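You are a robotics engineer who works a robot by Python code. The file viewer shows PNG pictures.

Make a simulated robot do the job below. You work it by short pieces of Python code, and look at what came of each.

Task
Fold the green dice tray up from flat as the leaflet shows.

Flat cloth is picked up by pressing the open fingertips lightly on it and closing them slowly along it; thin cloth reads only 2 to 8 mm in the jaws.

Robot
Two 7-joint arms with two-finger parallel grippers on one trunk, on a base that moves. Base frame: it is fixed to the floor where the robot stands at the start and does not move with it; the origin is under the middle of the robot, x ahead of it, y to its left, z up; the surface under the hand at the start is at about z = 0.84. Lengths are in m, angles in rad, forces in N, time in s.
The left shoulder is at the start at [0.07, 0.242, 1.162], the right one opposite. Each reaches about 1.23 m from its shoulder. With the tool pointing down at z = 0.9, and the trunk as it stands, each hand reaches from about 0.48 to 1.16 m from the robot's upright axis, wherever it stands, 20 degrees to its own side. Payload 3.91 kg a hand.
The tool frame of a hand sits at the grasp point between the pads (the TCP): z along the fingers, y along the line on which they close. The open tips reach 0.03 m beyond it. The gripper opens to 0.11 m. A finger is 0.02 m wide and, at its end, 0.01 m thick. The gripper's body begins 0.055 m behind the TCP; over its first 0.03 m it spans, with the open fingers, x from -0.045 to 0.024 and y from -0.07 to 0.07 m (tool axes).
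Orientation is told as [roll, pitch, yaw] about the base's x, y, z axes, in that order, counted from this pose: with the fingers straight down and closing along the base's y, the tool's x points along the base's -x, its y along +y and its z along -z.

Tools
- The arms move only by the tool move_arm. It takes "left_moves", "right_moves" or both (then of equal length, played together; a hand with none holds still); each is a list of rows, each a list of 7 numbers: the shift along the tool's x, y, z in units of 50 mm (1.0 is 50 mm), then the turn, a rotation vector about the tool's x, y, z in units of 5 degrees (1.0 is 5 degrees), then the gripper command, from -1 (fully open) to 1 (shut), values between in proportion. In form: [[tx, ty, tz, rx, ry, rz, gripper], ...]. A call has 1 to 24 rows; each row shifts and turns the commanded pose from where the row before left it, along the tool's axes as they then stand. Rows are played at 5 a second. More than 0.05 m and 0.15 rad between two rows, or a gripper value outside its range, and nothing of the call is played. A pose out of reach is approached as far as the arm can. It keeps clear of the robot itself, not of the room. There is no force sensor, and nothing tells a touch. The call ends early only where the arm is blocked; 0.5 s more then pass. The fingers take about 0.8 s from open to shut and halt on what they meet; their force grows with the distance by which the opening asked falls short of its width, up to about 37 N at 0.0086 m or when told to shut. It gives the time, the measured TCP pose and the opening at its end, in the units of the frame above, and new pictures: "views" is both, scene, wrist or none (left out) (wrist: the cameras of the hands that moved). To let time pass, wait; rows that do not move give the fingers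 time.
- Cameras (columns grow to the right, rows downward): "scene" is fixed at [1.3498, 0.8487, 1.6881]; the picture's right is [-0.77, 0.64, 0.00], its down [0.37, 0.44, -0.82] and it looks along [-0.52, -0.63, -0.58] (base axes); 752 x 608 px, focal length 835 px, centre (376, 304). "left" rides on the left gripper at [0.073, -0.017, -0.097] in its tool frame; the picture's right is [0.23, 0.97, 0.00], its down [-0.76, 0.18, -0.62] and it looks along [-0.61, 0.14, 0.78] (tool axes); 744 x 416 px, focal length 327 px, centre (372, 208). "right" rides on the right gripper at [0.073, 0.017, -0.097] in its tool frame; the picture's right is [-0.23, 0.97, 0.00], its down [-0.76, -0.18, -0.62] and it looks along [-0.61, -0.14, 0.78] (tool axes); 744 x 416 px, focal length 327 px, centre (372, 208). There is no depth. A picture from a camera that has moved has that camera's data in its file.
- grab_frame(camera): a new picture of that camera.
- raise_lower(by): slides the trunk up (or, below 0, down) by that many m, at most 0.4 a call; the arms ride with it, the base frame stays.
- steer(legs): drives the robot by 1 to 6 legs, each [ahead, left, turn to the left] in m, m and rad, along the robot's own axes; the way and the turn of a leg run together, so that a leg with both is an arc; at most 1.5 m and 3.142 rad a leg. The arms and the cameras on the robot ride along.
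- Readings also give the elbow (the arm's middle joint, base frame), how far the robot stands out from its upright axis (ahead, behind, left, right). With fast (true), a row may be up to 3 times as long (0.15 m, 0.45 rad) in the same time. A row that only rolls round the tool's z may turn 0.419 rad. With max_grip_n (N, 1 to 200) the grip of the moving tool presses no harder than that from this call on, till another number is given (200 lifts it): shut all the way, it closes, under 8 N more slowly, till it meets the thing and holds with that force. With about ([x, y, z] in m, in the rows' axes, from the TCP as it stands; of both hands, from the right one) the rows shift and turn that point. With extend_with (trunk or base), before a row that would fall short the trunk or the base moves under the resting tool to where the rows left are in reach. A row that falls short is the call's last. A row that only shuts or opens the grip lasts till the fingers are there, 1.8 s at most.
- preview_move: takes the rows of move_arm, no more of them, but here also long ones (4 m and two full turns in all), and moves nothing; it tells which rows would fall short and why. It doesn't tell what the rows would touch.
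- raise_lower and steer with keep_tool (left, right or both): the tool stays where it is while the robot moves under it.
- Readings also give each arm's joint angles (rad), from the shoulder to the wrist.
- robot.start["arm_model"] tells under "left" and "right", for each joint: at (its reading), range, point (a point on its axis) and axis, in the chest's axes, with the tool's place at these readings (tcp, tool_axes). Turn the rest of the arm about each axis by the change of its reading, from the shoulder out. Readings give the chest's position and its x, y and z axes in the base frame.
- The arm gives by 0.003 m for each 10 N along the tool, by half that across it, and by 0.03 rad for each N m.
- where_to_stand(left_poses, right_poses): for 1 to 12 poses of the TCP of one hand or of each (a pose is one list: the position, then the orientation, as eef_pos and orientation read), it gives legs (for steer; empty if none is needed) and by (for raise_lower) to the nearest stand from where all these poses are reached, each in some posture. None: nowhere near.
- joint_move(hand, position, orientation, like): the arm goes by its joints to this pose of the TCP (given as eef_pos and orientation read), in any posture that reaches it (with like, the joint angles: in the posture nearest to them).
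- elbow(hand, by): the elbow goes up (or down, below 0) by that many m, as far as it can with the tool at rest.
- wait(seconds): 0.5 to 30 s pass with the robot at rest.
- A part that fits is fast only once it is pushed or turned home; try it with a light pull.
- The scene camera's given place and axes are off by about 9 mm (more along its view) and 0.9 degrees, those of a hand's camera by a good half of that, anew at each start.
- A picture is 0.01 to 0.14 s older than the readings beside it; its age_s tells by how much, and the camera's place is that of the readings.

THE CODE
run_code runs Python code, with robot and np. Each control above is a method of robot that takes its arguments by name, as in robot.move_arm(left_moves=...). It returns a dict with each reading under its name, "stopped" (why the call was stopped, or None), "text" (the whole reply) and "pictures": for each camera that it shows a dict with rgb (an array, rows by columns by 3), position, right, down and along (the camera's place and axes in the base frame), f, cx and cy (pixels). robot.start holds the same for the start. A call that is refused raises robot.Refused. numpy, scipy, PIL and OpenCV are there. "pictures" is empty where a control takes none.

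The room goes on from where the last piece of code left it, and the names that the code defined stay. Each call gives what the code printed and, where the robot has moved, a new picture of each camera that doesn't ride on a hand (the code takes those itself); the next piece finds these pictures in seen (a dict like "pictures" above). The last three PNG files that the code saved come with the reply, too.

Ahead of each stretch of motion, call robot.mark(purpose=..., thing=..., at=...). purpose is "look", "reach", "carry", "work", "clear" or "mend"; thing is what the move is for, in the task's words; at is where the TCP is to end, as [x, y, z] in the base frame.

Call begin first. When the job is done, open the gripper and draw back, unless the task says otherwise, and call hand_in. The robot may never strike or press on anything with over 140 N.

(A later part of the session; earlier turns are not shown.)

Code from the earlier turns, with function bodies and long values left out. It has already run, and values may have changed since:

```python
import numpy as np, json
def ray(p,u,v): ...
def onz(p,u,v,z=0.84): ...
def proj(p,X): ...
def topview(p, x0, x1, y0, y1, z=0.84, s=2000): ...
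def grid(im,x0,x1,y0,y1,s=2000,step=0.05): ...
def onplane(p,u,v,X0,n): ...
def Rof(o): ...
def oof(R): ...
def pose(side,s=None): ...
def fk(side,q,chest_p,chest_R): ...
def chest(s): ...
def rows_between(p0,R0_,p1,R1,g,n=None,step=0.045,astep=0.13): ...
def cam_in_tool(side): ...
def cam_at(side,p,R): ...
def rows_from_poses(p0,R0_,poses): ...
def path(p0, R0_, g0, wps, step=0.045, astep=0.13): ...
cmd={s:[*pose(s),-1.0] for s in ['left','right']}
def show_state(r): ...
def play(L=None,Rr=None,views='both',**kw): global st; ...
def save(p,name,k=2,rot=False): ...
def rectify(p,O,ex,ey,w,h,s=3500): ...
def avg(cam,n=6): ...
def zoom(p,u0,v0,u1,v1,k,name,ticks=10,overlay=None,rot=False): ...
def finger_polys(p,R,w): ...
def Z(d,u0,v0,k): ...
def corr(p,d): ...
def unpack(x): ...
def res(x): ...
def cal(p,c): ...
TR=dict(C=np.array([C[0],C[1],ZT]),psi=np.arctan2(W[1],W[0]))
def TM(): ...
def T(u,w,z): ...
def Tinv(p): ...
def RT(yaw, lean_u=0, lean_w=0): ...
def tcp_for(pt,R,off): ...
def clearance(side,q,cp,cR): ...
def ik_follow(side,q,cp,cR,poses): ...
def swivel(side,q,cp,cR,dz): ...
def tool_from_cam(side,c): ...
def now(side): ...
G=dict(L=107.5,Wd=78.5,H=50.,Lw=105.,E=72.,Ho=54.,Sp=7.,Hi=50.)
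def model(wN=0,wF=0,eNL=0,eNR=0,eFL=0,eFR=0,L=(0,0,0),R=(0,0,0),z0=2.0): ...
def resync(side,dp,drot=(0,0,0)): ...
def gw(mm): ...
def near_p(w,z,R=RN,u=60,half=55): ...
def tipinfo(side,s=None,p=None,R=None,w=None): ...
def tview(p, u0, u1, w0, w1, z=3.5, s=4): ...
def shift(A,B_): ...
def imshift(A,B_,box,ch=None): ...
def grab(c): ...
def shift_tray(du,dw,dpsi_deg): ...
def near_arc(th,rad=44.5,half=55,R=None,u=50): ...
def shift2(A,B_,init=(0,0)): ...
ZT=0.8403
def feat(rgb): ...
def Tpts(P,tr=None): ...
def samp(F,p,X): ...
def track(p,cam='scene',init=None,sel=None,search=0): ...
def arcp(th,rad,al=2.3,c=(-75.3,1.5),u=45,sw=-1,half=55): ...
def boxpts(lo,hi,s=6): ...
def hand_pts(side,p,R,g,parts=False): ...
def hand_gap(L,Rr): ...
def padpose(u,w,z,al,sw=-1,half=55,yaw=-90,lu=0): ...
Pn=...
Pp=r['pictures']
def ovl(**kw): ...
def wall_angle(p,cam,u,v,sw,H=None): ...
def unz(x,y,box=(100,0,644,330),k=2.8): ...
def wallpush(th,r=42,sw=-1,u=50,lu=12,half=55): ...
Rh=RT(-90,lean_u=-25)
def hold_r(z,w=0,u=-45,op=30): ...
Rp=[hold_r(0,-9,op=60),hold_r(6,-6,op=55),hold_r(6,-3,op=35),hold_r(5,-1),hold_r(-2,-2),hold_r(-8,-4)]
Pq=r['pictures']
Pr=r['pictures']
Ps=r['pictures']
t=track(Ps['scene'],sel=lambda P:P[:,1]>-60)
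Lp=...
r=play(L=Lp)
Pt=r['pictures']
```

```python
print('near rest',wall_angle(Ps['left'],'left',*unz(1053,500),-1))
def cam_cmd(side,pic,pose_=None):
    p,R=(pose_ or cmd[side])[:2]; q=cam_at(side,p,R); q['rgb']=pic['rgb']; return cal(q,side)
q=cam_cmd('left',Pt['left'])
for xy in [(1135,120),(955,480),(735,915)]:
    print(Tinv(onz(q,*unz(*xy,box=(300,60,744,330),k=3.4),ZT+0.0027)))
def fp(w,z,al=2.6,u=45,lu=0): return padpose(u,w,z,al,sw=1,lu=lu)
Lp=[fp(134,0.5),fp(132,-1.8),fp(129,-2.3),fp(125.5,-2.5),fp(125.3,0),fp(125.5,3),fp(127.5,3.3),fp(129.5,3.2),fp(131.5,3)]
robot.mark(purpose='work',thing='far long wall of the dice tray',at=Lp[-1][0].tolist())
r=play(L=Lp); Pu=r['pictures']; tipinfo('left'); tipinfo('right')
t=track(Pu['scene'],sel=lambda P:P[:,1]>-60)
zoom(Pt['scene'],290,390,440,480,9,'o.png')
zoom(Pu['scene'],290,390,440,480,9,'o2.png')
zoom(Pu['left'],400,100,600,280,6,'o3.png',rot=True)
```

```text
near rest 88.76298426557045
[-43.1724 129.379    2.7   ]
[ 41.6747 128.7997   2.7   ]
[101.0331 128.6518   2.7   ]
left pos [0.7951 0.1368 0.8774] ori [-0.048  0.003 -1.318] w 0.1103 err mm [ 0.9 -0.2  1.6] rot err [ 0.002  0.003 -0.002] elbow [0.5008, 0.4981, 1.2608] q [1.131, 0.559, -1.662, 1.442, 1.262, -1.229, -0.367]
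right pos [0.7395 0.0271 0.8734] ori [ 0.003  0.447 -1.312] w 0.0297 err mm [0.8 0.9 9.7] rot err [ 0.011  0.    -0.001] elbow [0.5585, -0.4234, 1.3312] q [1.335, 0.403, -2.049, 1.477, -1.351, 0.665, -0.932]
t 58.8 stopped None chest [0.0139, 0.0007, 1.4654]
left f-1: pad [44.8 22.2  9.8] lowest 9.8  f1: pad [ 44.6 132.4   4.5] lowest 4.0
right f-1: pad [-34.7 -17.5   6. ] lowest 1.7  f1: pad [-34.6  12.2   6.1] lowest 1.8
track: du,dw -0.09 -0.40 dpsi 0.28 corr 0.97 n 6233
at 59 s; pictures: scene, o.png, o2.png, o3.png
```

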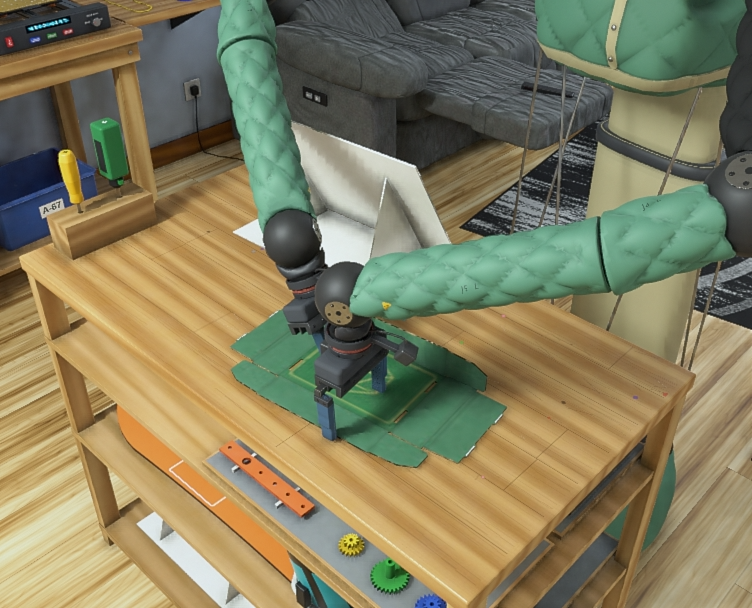

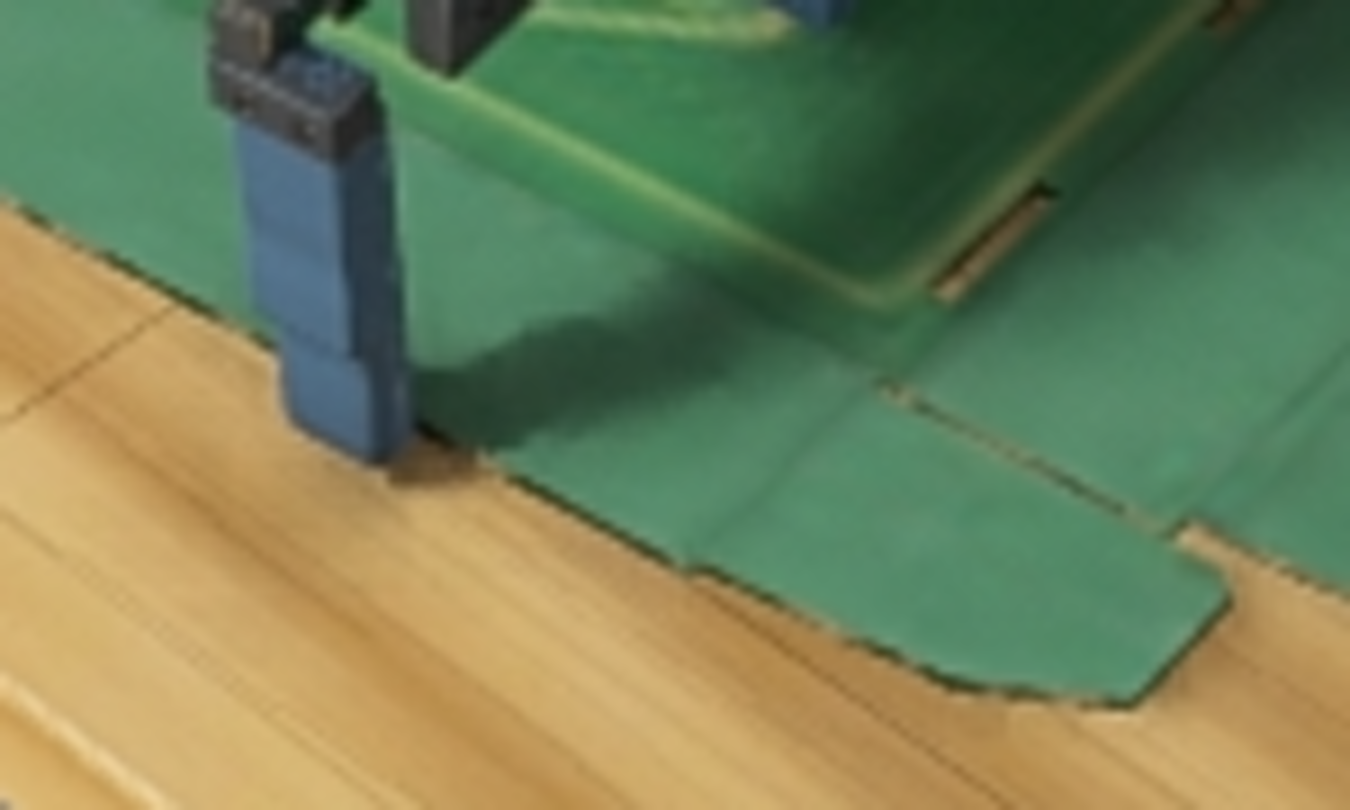

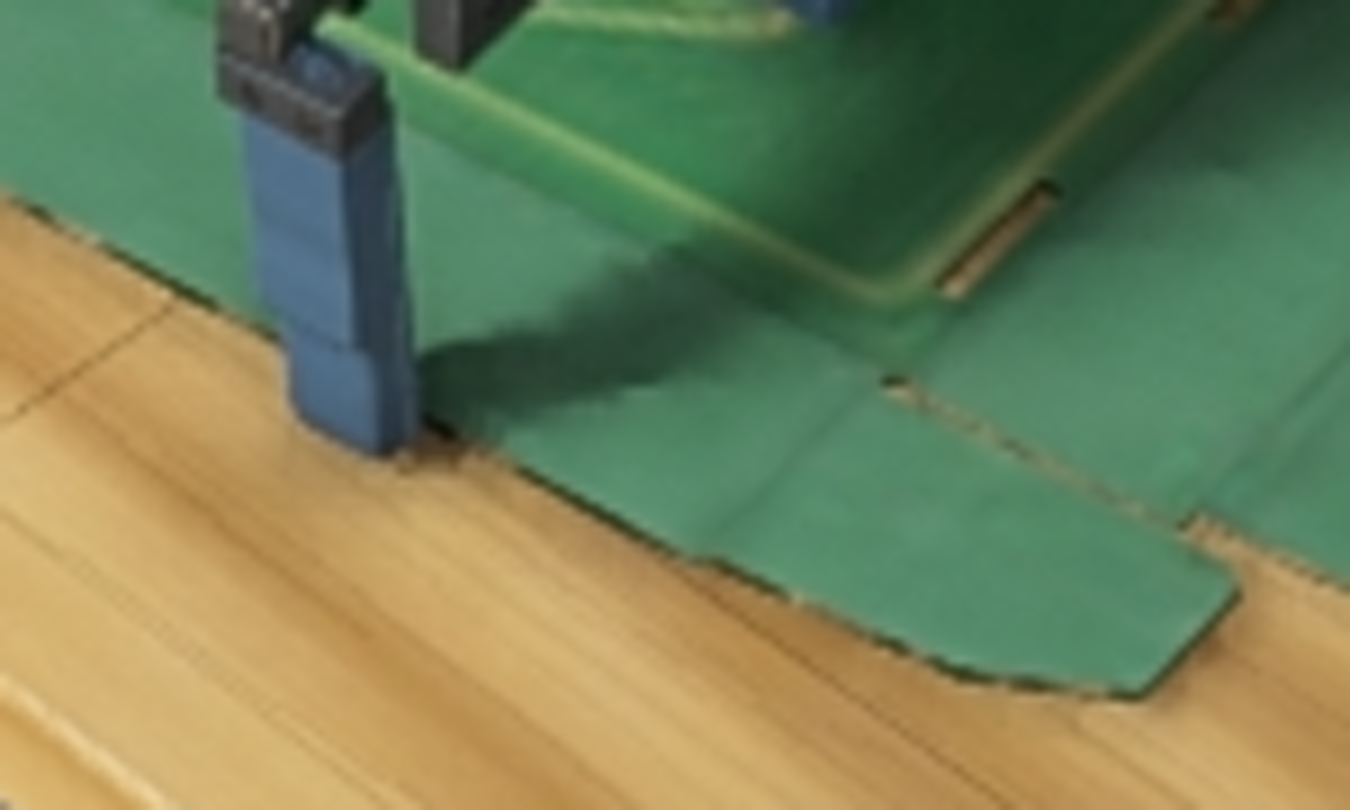

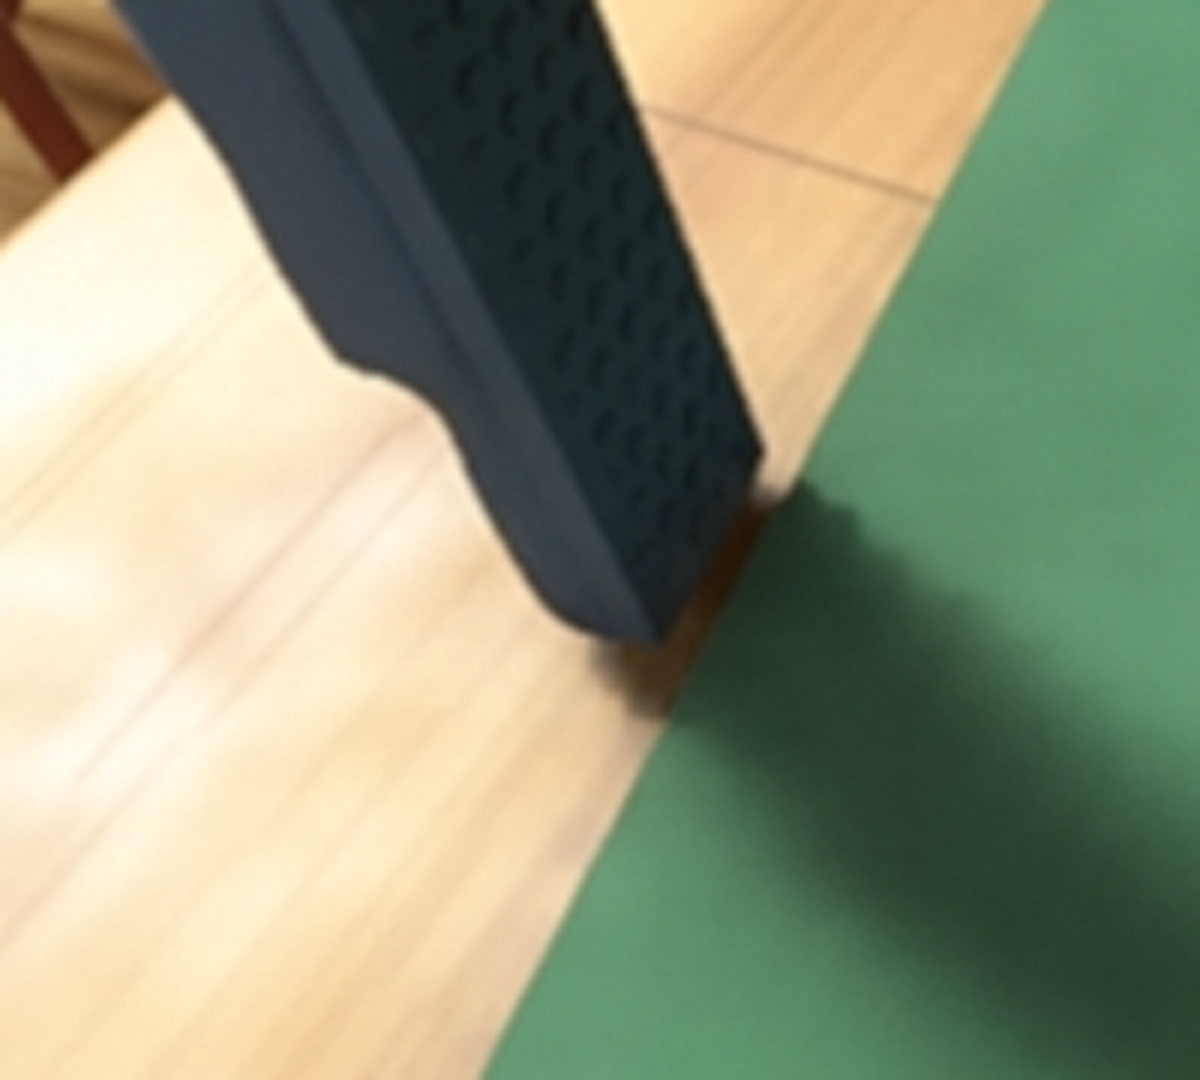

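```python
SU=avg('scene',4)
def edge_w(p,u0,u1,w0,w1,z=3):
    # sub-pixel place of the green/wood border along w
    im=tview(cal(p,'scene'),u0,u1,w0,w1,z=z).astype(float)+5
    f=np.log(im[...,0]/im[...,1]).mean(1); a_,b_=f[:8].mean(),f[-8:].mean()
    return w1-np.sum((f-b_)/(a_-b_))/4
for nm,bx in dict(wall=(72,102,120,140),wall2=(-70,-30,120,140),ear=(115,150,116,136),endL=(185,215,60,82)).items():
    print(nm,round(edge_w(Pt['scene'],*bx),2),round(edge_w(SU,*bx),2))
t=track(SU,sel=lambda P:(P[:,1]>-60)&(P[:,0]>40)); t1=track(Pt['scene'],sel=lambda P:(P[:,1]>-60)&(P[:,0]>40))
```

```text
wall 131.87 129.95
wall2 130.88 129.7
ear 128.23 126.02
endL 74.33 72.6
track: du,dw -0.06 -0.62 dpsi 0.21 corr 0.99 n 3563
track: du,dw 0.07 0.05 dpsi -0.06 corr 0.99 n 3534
at 59 s; pictures: none, as the robot has not moved
```

```python
TR.update(t)
Lp=[fp(132.5,0,2.4),fp(131.5,-3,2.4),fp(129.5,-3.5,2.4),fp(126.5,-3.8,2.4),fp(124.3,-3.8,2.4)]
robot.mark(purpose='work',thing='far long wall of the dice tray',at=fp(103,25,25)[0].tolist())
r=play(L=Lp); Pv=r['pictures']; tipinfo('left'); tipinfo('right')
t=track(Pv['scene'],sel=lambda P:(P[:,1]>-60)&(P[:,0]>40))
for nm,bx in dict(wall=(72,102,120,140),wall2=(-70,-30,120,140),ear=(115,150,116,136),endL=(185,215,60,82)).items():
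    print(nm,round(edge_w(SU,*bx),2),round(edge_w(Pv['scene'],*bx),2))
zoom(Pv['scene'],290,390,440,480,9,'o2.png')
zoom(avg('left',3),400,100,600,280,6,'o3.png',rot=True)
```

```text
left pos [0.7914 0.1344 0.8711] ori [-0.025  0.    -1.319] w 0.1104 err mm [ 5.1 -0.7  2.3] rot err [ 0.004 -0.016 -0.006] elbow [0.5019, 0.5012, 1.258] q [1.124, 0.564, -1.663, 1.459, 1.229, -1.213, -0.344]
right pos [0.7395 0.0271 0.8734] ori [ 0.001  0.447 -1.312] w 0.0297 err mm [0.8 0.9 9.7] rot err [ 0.011  0.002 -0.   ] elbow [0.5585, -0.4234, 1.3312] q [1.335, 0.405, -2.049, 1.478, -1.351, 0.665, -0.932]
t 59.9 stopped None chest [0.0135, 0.0005, 1.4672]
left f-1: pad [43.3 19.4  2.2] lowest 2.2  f1: pad [ 42.7 129.8  -0.6] lowest -0.8
right f-1: pad [-34.5 -17.    6. ] lowest 1.7  f1: pad [-34.5  12.7   6.1] lowest 1.7
track: du,dw 0.01 0.03 dpsi 0.02 corr 0.99 n 3520
wall 130.94 130.94
wall2 130.13 130.16
ear 127.03 127.01
endL 73.91 73.94
at 60 s; pictures: scene, o2.png, o3.png
```

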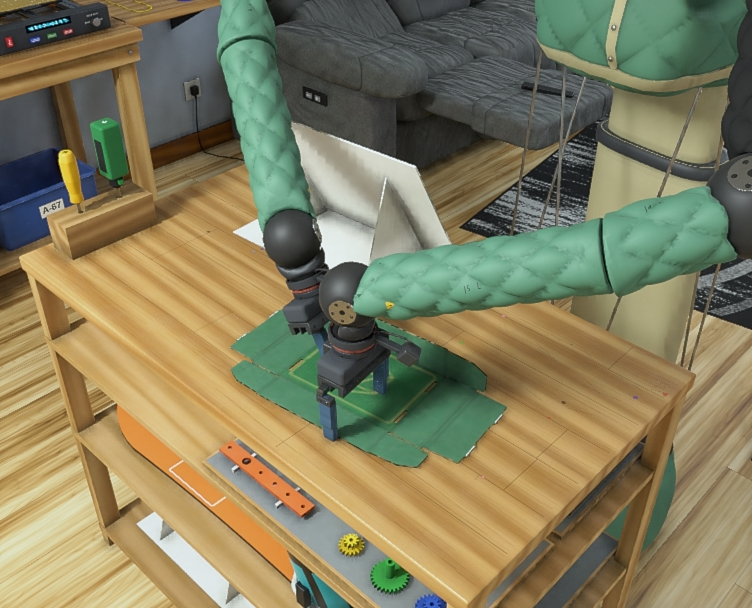

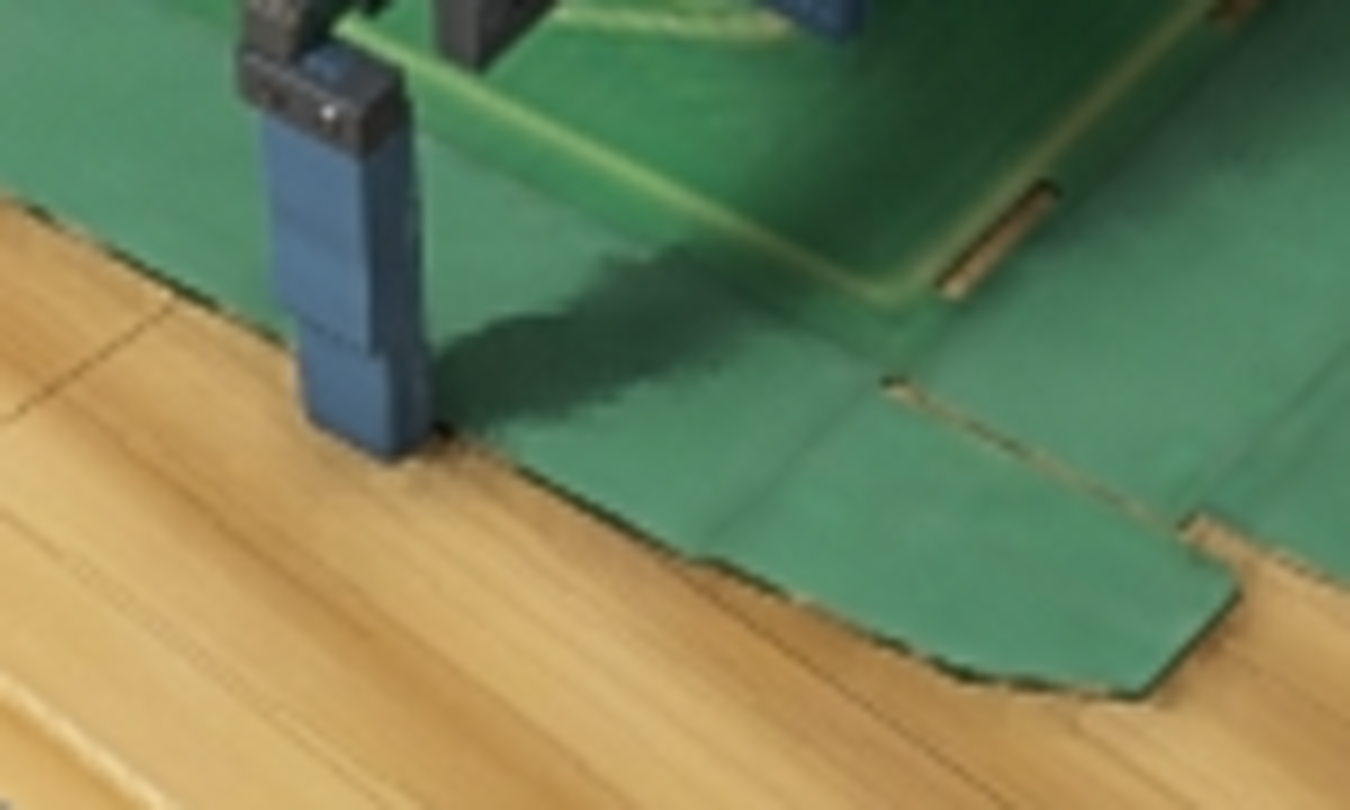

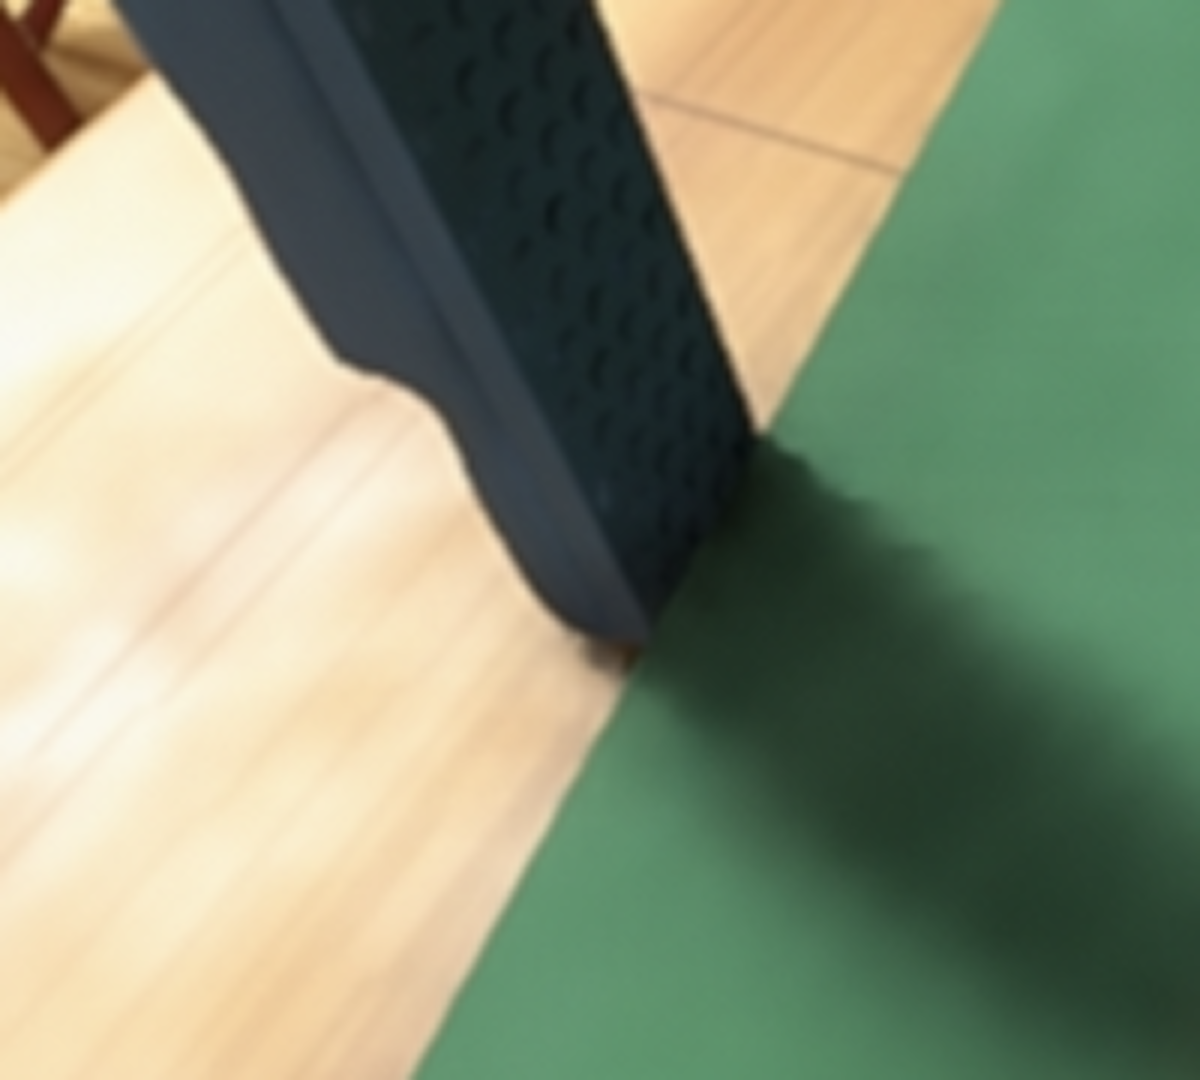

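```python
Lp=[fp(w,z,al) for w,z,al in [(123.6,-3.3,2.4),(123.6,-1,3.5),(123.6,2.5,7),(123,7,12),(121.7,11.5,17),(119.7,16,22),(116.3,20,26),(111,23,27),(103,25,25)]]
pv=robot.preview_move(left_moves=rows_from_poses(*cmd['left'][:2],Lp)); print(pv['text'])
r=play(L=Lp); Pw=r['pictures']; tipinfo('left'); tipinfo('right')
t=track(Pw['scene'],sel=lambda P:(P[:,1]>-60)&(P[:,1]<40)&(P[:,0]>40))
zoom(cal(Pw['scene'],'scene'),220,260,530,475,4,'o.png')
zoom(Pw['left'],200,0,744,330,2.8,'o2.png',rot=True)
```

```text
every row is in reach
left pos [0.784  0.1344 0.9189] ori [-0.425 -0.004 -1.31 ] w 0.1103 err mm [2.3 0.5 3.2] rot err [-0.001 -0.012  0.003] elbow [0.5083, 0.4817, 1.2618] q [1.131, 0.527, -1.574, 1.316, 1.623, -1.464, -0.548]
right pos [0.7381 0.0247 0.8742] ori [ 0.001  0.444 -1.309] w 0.0297 err mm [-0.6 -1.5 10.5] rot err [0.008 0.001 0.003] elbow [0.5609, -0.4267, 1.3298] q [1.335, 0.403, -2.051, 1.478, -1.351, 0.667, -0.935]
t 62.2 stopped None chest [0.0126, 0.001, 1.4678]
left f-1: pad [44.7  5.6 74. ] lowest 74.0  f1: pad [ 44.8 106.1  28.5] lowest 24.4
right f-1: pad [-36.6 -19.    6.8] lowest 2.5  f1: pad [-36.5  10.7   6.8] lowest 2.5
track: du,dw -0.32 -3.61 dpsi 1.62 corr 1.00 n 2750
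at 62 s; pictures: scene, o.png, o2.png
```

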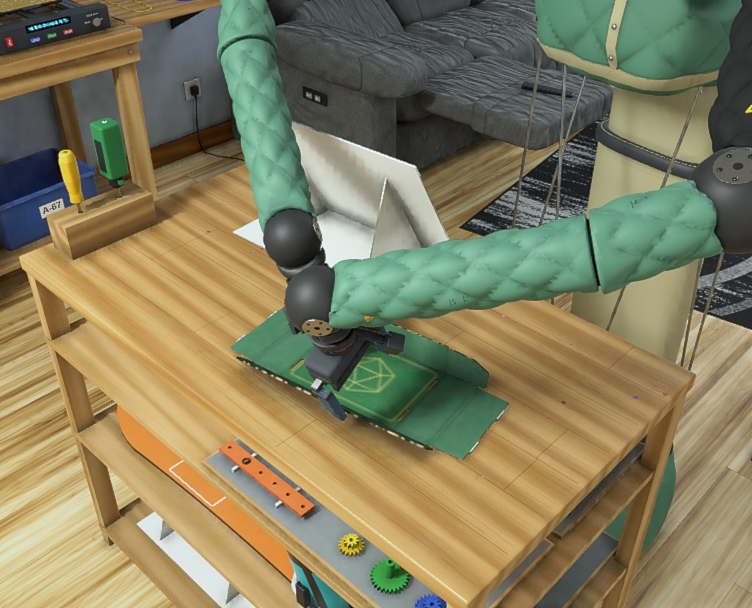

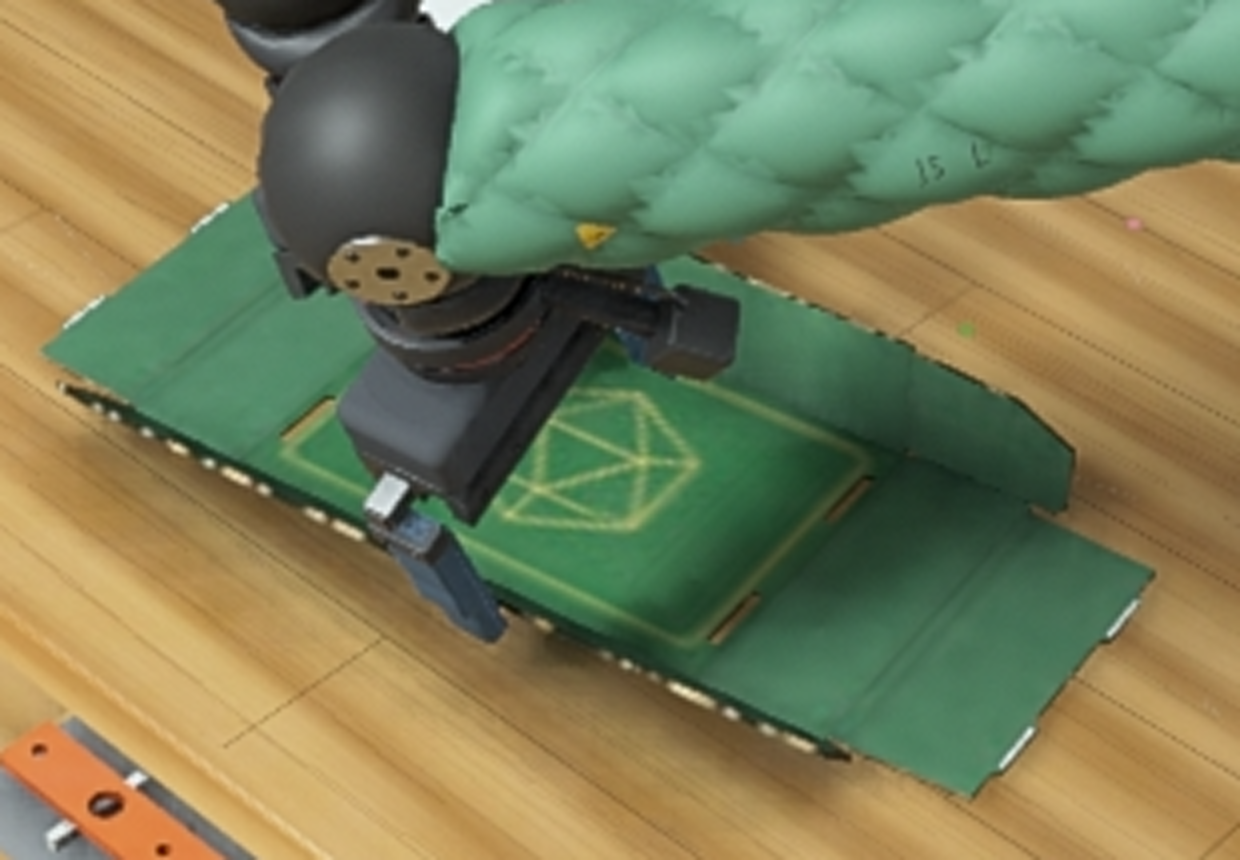

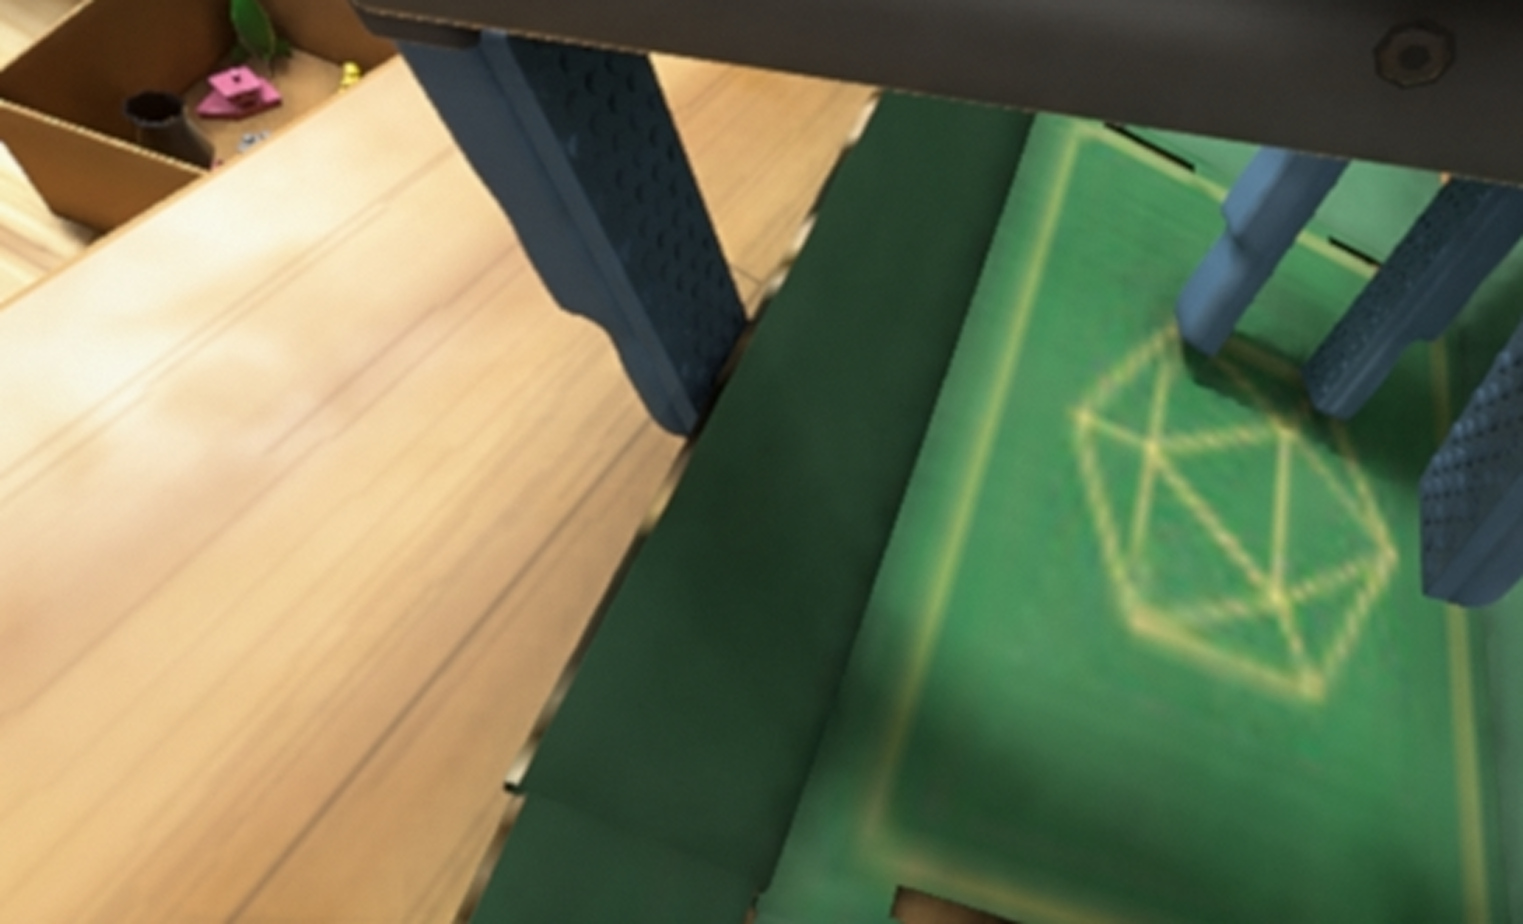

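```python
TR.update(t)
def fp(w,z,al=2.6,u=45,lu=0,half=55): return padpose(u,w,z,al,sw=1,lu=lu,half=half)
print(Tinv(cmd['left'][0]+cmd['left'][1]@np.array([0,55,30])/1000))
Lp=[fp(101,30,20,46,2),fp(93,36,14,47,5,53),fp(84,41,8,48,8,48),fp(75,42,3,49,11,43)]+[wallpush(t_,sw=1,half=h,lu=13) for t_,h in ((112,38),(124,36),(134,36),(140,36),(142.5,36),(142.5,36))]
Rnow=(*pose('right'),gw(30))
print([round(hand_gap(x,Rnow)) for x in Lp])
robot.mark(purpose='work',thing='far long wall of the dice tray',at=Lp[-1][0].tolist())
if min(hand_gap(x,Rnow) for x in Lp)>14:
    r=play(L=Lp); Px=r['pictures']; tipinfo('left')
    t=track(Px['scene'],sel=lambda P:(P[:,1]>-60)&(P[:,1]<10)&(P[:,0]>40))
    zoom(cal(Px['left'],'left'),100,0,644,330,2.8,'o.png',rot=True,overlay=ovl(wN=89,wF=138))
```

```text
[ 42.2985 107.851   25.    ]
[28, 25, 22, 28, 33, 33, 34, 35, 35, 35]
left pos [0.7208 0.1281 0.9065] ori [ 0.011 -0.226 -1.289] w 0.0724 err mm [ 1.6 -1.4  3.8] rot err [ 0.004 -0.01  -0.002] elbow [0.4466, 0.5698, 1.2562] q [1.058, 0.719, -1.599, 1.728, 1.152, -1.054, -0.22]
right pos [0.7381 0.0247 0.8742] ori [ 0.001  0.444 -1.309] w 0.0298 err mm [-0.6 -1.5 10.5] rot err [0.008 0.001 0.003] elbow [0.5649, -0.4254, 1.332] q [1.333, 0.403, -2.049, 1.475, -1.347, 0.67, -0.939]
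t 64.3 stopped None chest [0.0107, 0.0011, 1.466]
left f-1: pad [ 48.3 -25.2  36.6] lowest 34.2  f1: pad [48.2 47.2 37.4] lowest 35.1
track: du,dw 0.24 -0.11 dpsi 0.23 corr 0.99 n 1925
at 64 s; pictures: scene, o.png
```

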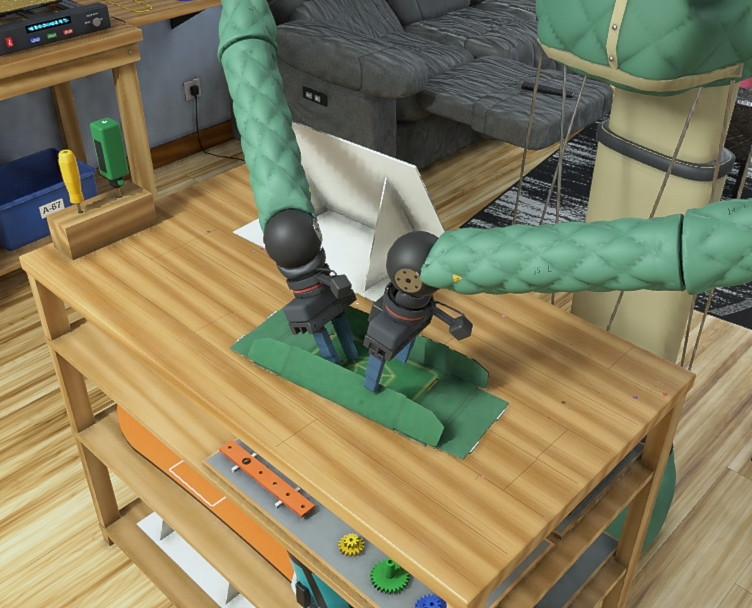

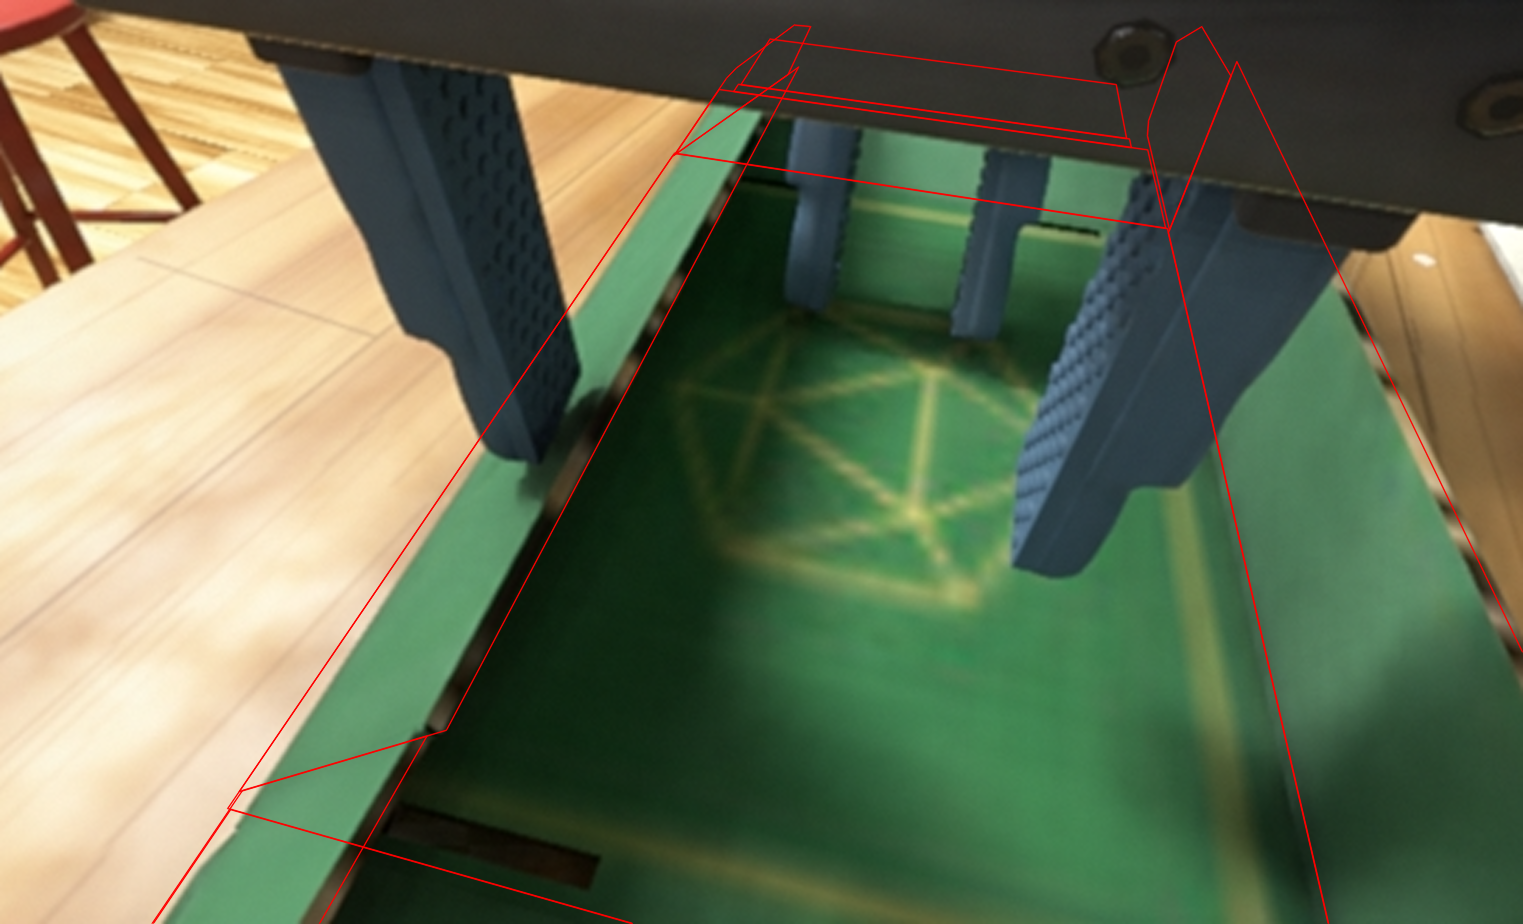

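```python
TR.update(t)
print('far bent',wall_angle(Px['left'],'left',*unz(447,730),1))
Lp=[wallpush(t_,sw=1,half=36,lu=13) for t_ in (130,112,94)]+[fp(88,40,0,62,10,36),fp(88,28,0,92,6,36),fp(87,16,0,125,2,36),fp(85,10,0,155,0,36)]
robot.mark(purpose='reach',thing='far left ear of the dice tray',at=Lp[-1][0].tolist())
r=play(L=Lp); Py=r['pictures']; tipinfo('left')
t=track(Py['scene'],sel=lambda P:(P[:,1]>-60)&(P[:,1]<20)&(P[:,0]<0))
zoom(cal(Py['left'],'left'),100,0,644,330,2.8,'o.png',rot=True,overlay=ovl(wN=89,wF=89))
zoom(cal(grab('right'),'right'),0,0,744,330,2,'o2.png',rot=True,overlay=ovl(wN=89,wF=89))
```

```text
far bent 137.43919556328754
left pos [0.7275 0.2347 0.8816] ori [ 0.    -0.001 -1.285] w 0.0719 err mm [-1.  -0.4  1.3] rot err [-0.001 -0.    -0.004] elbow [0.4372, 0.5956, 1.2754] q [1.098, 0.773, -1.665, 1.658, 1.164, -1.185, -0.305]
right pos [0.7382 0.0248 0.8742] ori [ 0.     0.444 -1.311] w 0.0298 err mm [-0.5 -1.4 10.5] rot err [0.007 0.002 0.001] elbow [0.5649, -0.4254, 1.332] q [1.332, 0.403, -2.049, 1.473, -1.347, 0.668, -0.941]
t 66.2 stopped None chest [0.0106, 0.003, 1.467]
left f-1: pad [155.   12.   11.3] lowest 11.3  f1: pad [154.7  83.9  11.3] lowest 11.3
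track: du,dw -0.29 0.05 dpsi -0.05 corr 0.99 n 1454
at 66 s; pictures: scene, o.png, o2.png
```

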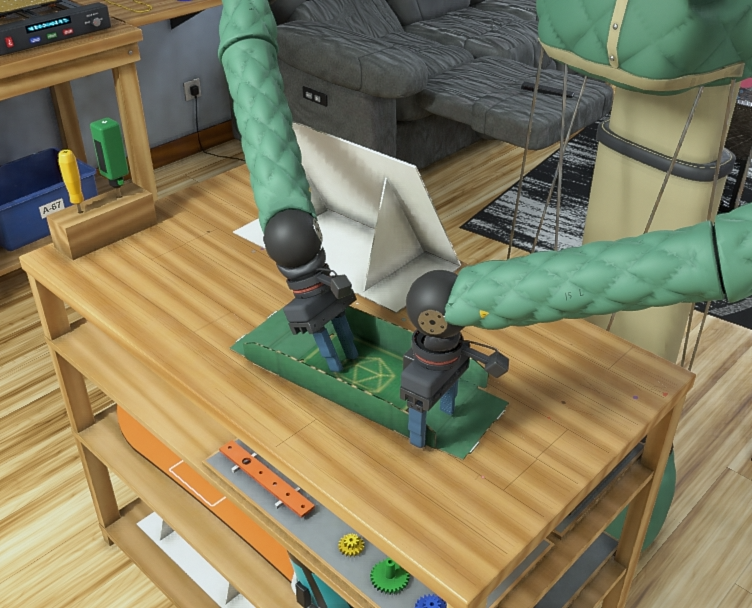

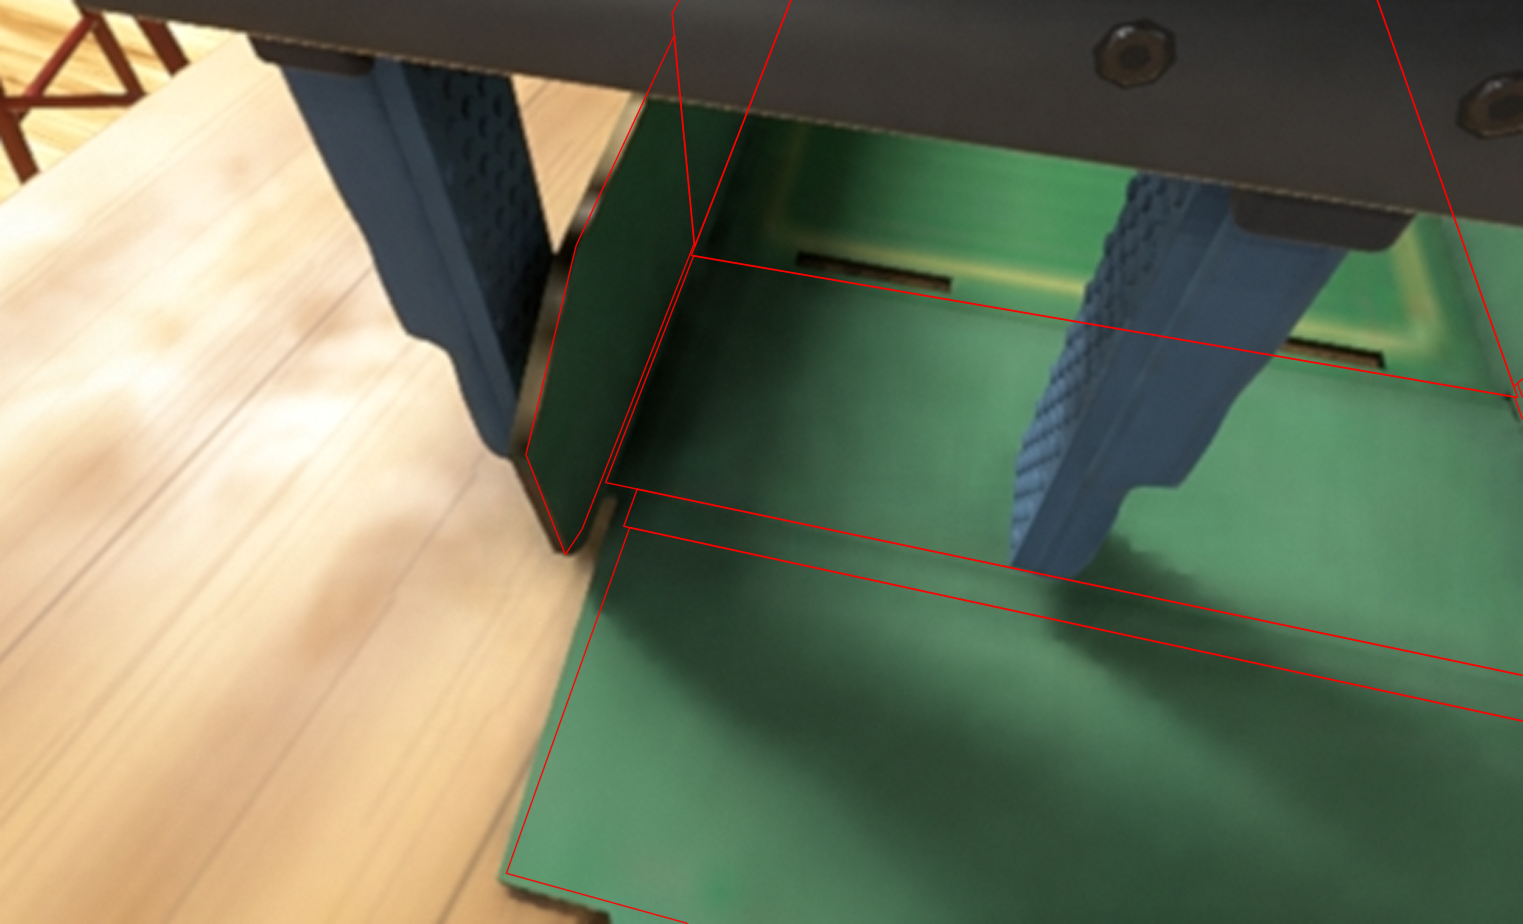

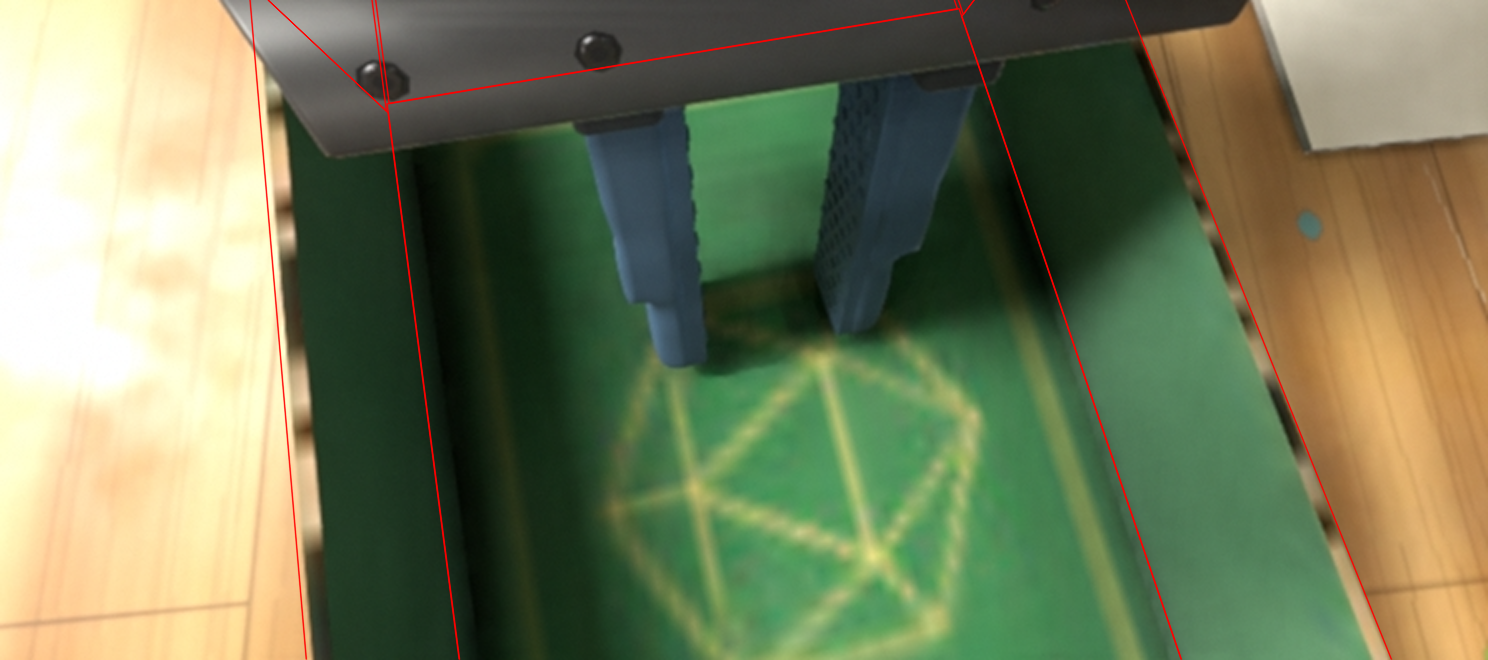

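```python
def earpose(phi,su,sw,r,a_u,a_w,off,yaw,g,z=10,lu=0):
    # off: pusher centre in tool x,y (mm)
    f=np.radians(phi); h=np.array([su*106,sw*78.3])
    d=np.array([su*np.cos(f),-sw*np.sin(f)]); n=np.array([su*np.sin(f),sw*np.cos(f)])  # n: outward normal
    c=h+r*d+n*(a_u*abs(n[0])+a_w*abs(n[1])+1.3)
    R=RT(yaw,lean_u=lu); return (tcp_for(T(c[0],c[1],z),R,[off[0],off[1],30]),R,g)
def earFL(phi,op,r=52): return earpose(phi,1,1,r,10,7.5,(0,op/2+7.5),-90,gw(op))
Lp=[earFL(*a_) for a_ in [(8,66),(25,56),(43,46),(61,36),(79,30),(97,26),(113,24),(126,24),(135,24),(135,24)]]
Rnow=(*pose('right'),gw(30))
print([round(hand_gap(x,Rnow)) for x in Lp])
robot.mark(purpose='work',thing='far left ear of the dice tray',at=Lp[-1][0].tolist())
r=play(L=Lp); Pz=r['pictures']; tipinfo('left')
zoom(cal(Pz['left'],'left'),100,0,644,330,2.8,'o.png',rot=True,overlay=ovl(wN=89,wF=89,eFL=135))
def stick(u,w,z,yaw=-90,g=1,lu=0,lw=0):
    R=RT(yaw,lean_u=lu,lean_w=lw); return (tcp_for(T(u,w,z),R,[0,0,30]),R,g)
Lp=[earFL(120,22),earFL(100,16),stick(128,15,10,g=gw(8)),stick(155,-8,11)]
robot.mark(purpose='reach',thing='near left ear of the dice tray',at=stick(162,-98,10)[0].tolist())
r=play(L=Lp); PA=r['pictures']; tipinfo('left')
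zoom(cal(PA['left'],'left'),100,0,644,330,2.8,'o2.png',rot=True,overlay=ovl(wN=89,wF=89,eFL=87))
t=track(PA['scene'],sel=lambda P:(P[:,1]>-60)&(P[:,1]<20)&(P[:,0]<40))
```

```text
[120, 119, 115, 105, 91, 75, 62, 51, 43, 43]
left pos [0.7152 0.1509 0.8812] ori [-0.002 -0.003 -1.281] w 0.024 err mm [ 0.  -0.8  0.9] rot err [-0.003  0.001 -0.   ] elbow [0.4631, 0.5473, 1.2559] q [1.089, 0.67, -1.665, 1.672, 1.129, -1.227, -0.185]
right pos [0.7382 0.0248 0.8742] ori [-0.002  0.445 -1.311] w 0.0298 err mm [-0.5 -1.4 10.5] rot err [0.008 0.004 0.002] elbow [0.5605, -0.4254, 1.3291] q [1.333, 0.403, -2.049, 1.475, -1.349, 0.668, -0.937]
t 68.5 stopped None chest [0.0103, 0.001, 1.4669]
left f-1: pad [78.   0.1 10.9] lowest 10.9  f1: pad [78.  24.1 10.9] lowest 10.8
left pos [0.6736 0.2176 0.8792] ori [ 0.    -0.002 -1.281] w 0.0 err mm [-0.3 -1.2 -2.1] rot err [-0.002 -0.001 -0.   ] elbow [0.4213, 0.6051, 1.2703] q [1.072, 0.805, -1.681, 1.778, 1.101, -1.197, -0.199]
right pos [0.7382 0.0248 0.8742] ori [ 0.001  0.443 -1.31 ] w 0.0298 err mm [-0.5 -1.4 10.5] rot err [0.007 0.001 0.002] elbow [0.5605, -0.4254, 1.3291] q [1.332, 0.403, -2.049, 1.471, -1.347, 0.668, -0.941]
t 69.8 stopped None chest [0.0102, 0.0014, 1.4677]
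left f-1: pad [153.9  -8.6   8.9] lowest 8.9  f1: pad [153.9  -8.6   8.9] lowest 8.9
track: du,dw -0.21 0.22 dpsi -0.04 corr 0.99 n 3004
at 70 s; pictures: scene, o.png, o2.png
```

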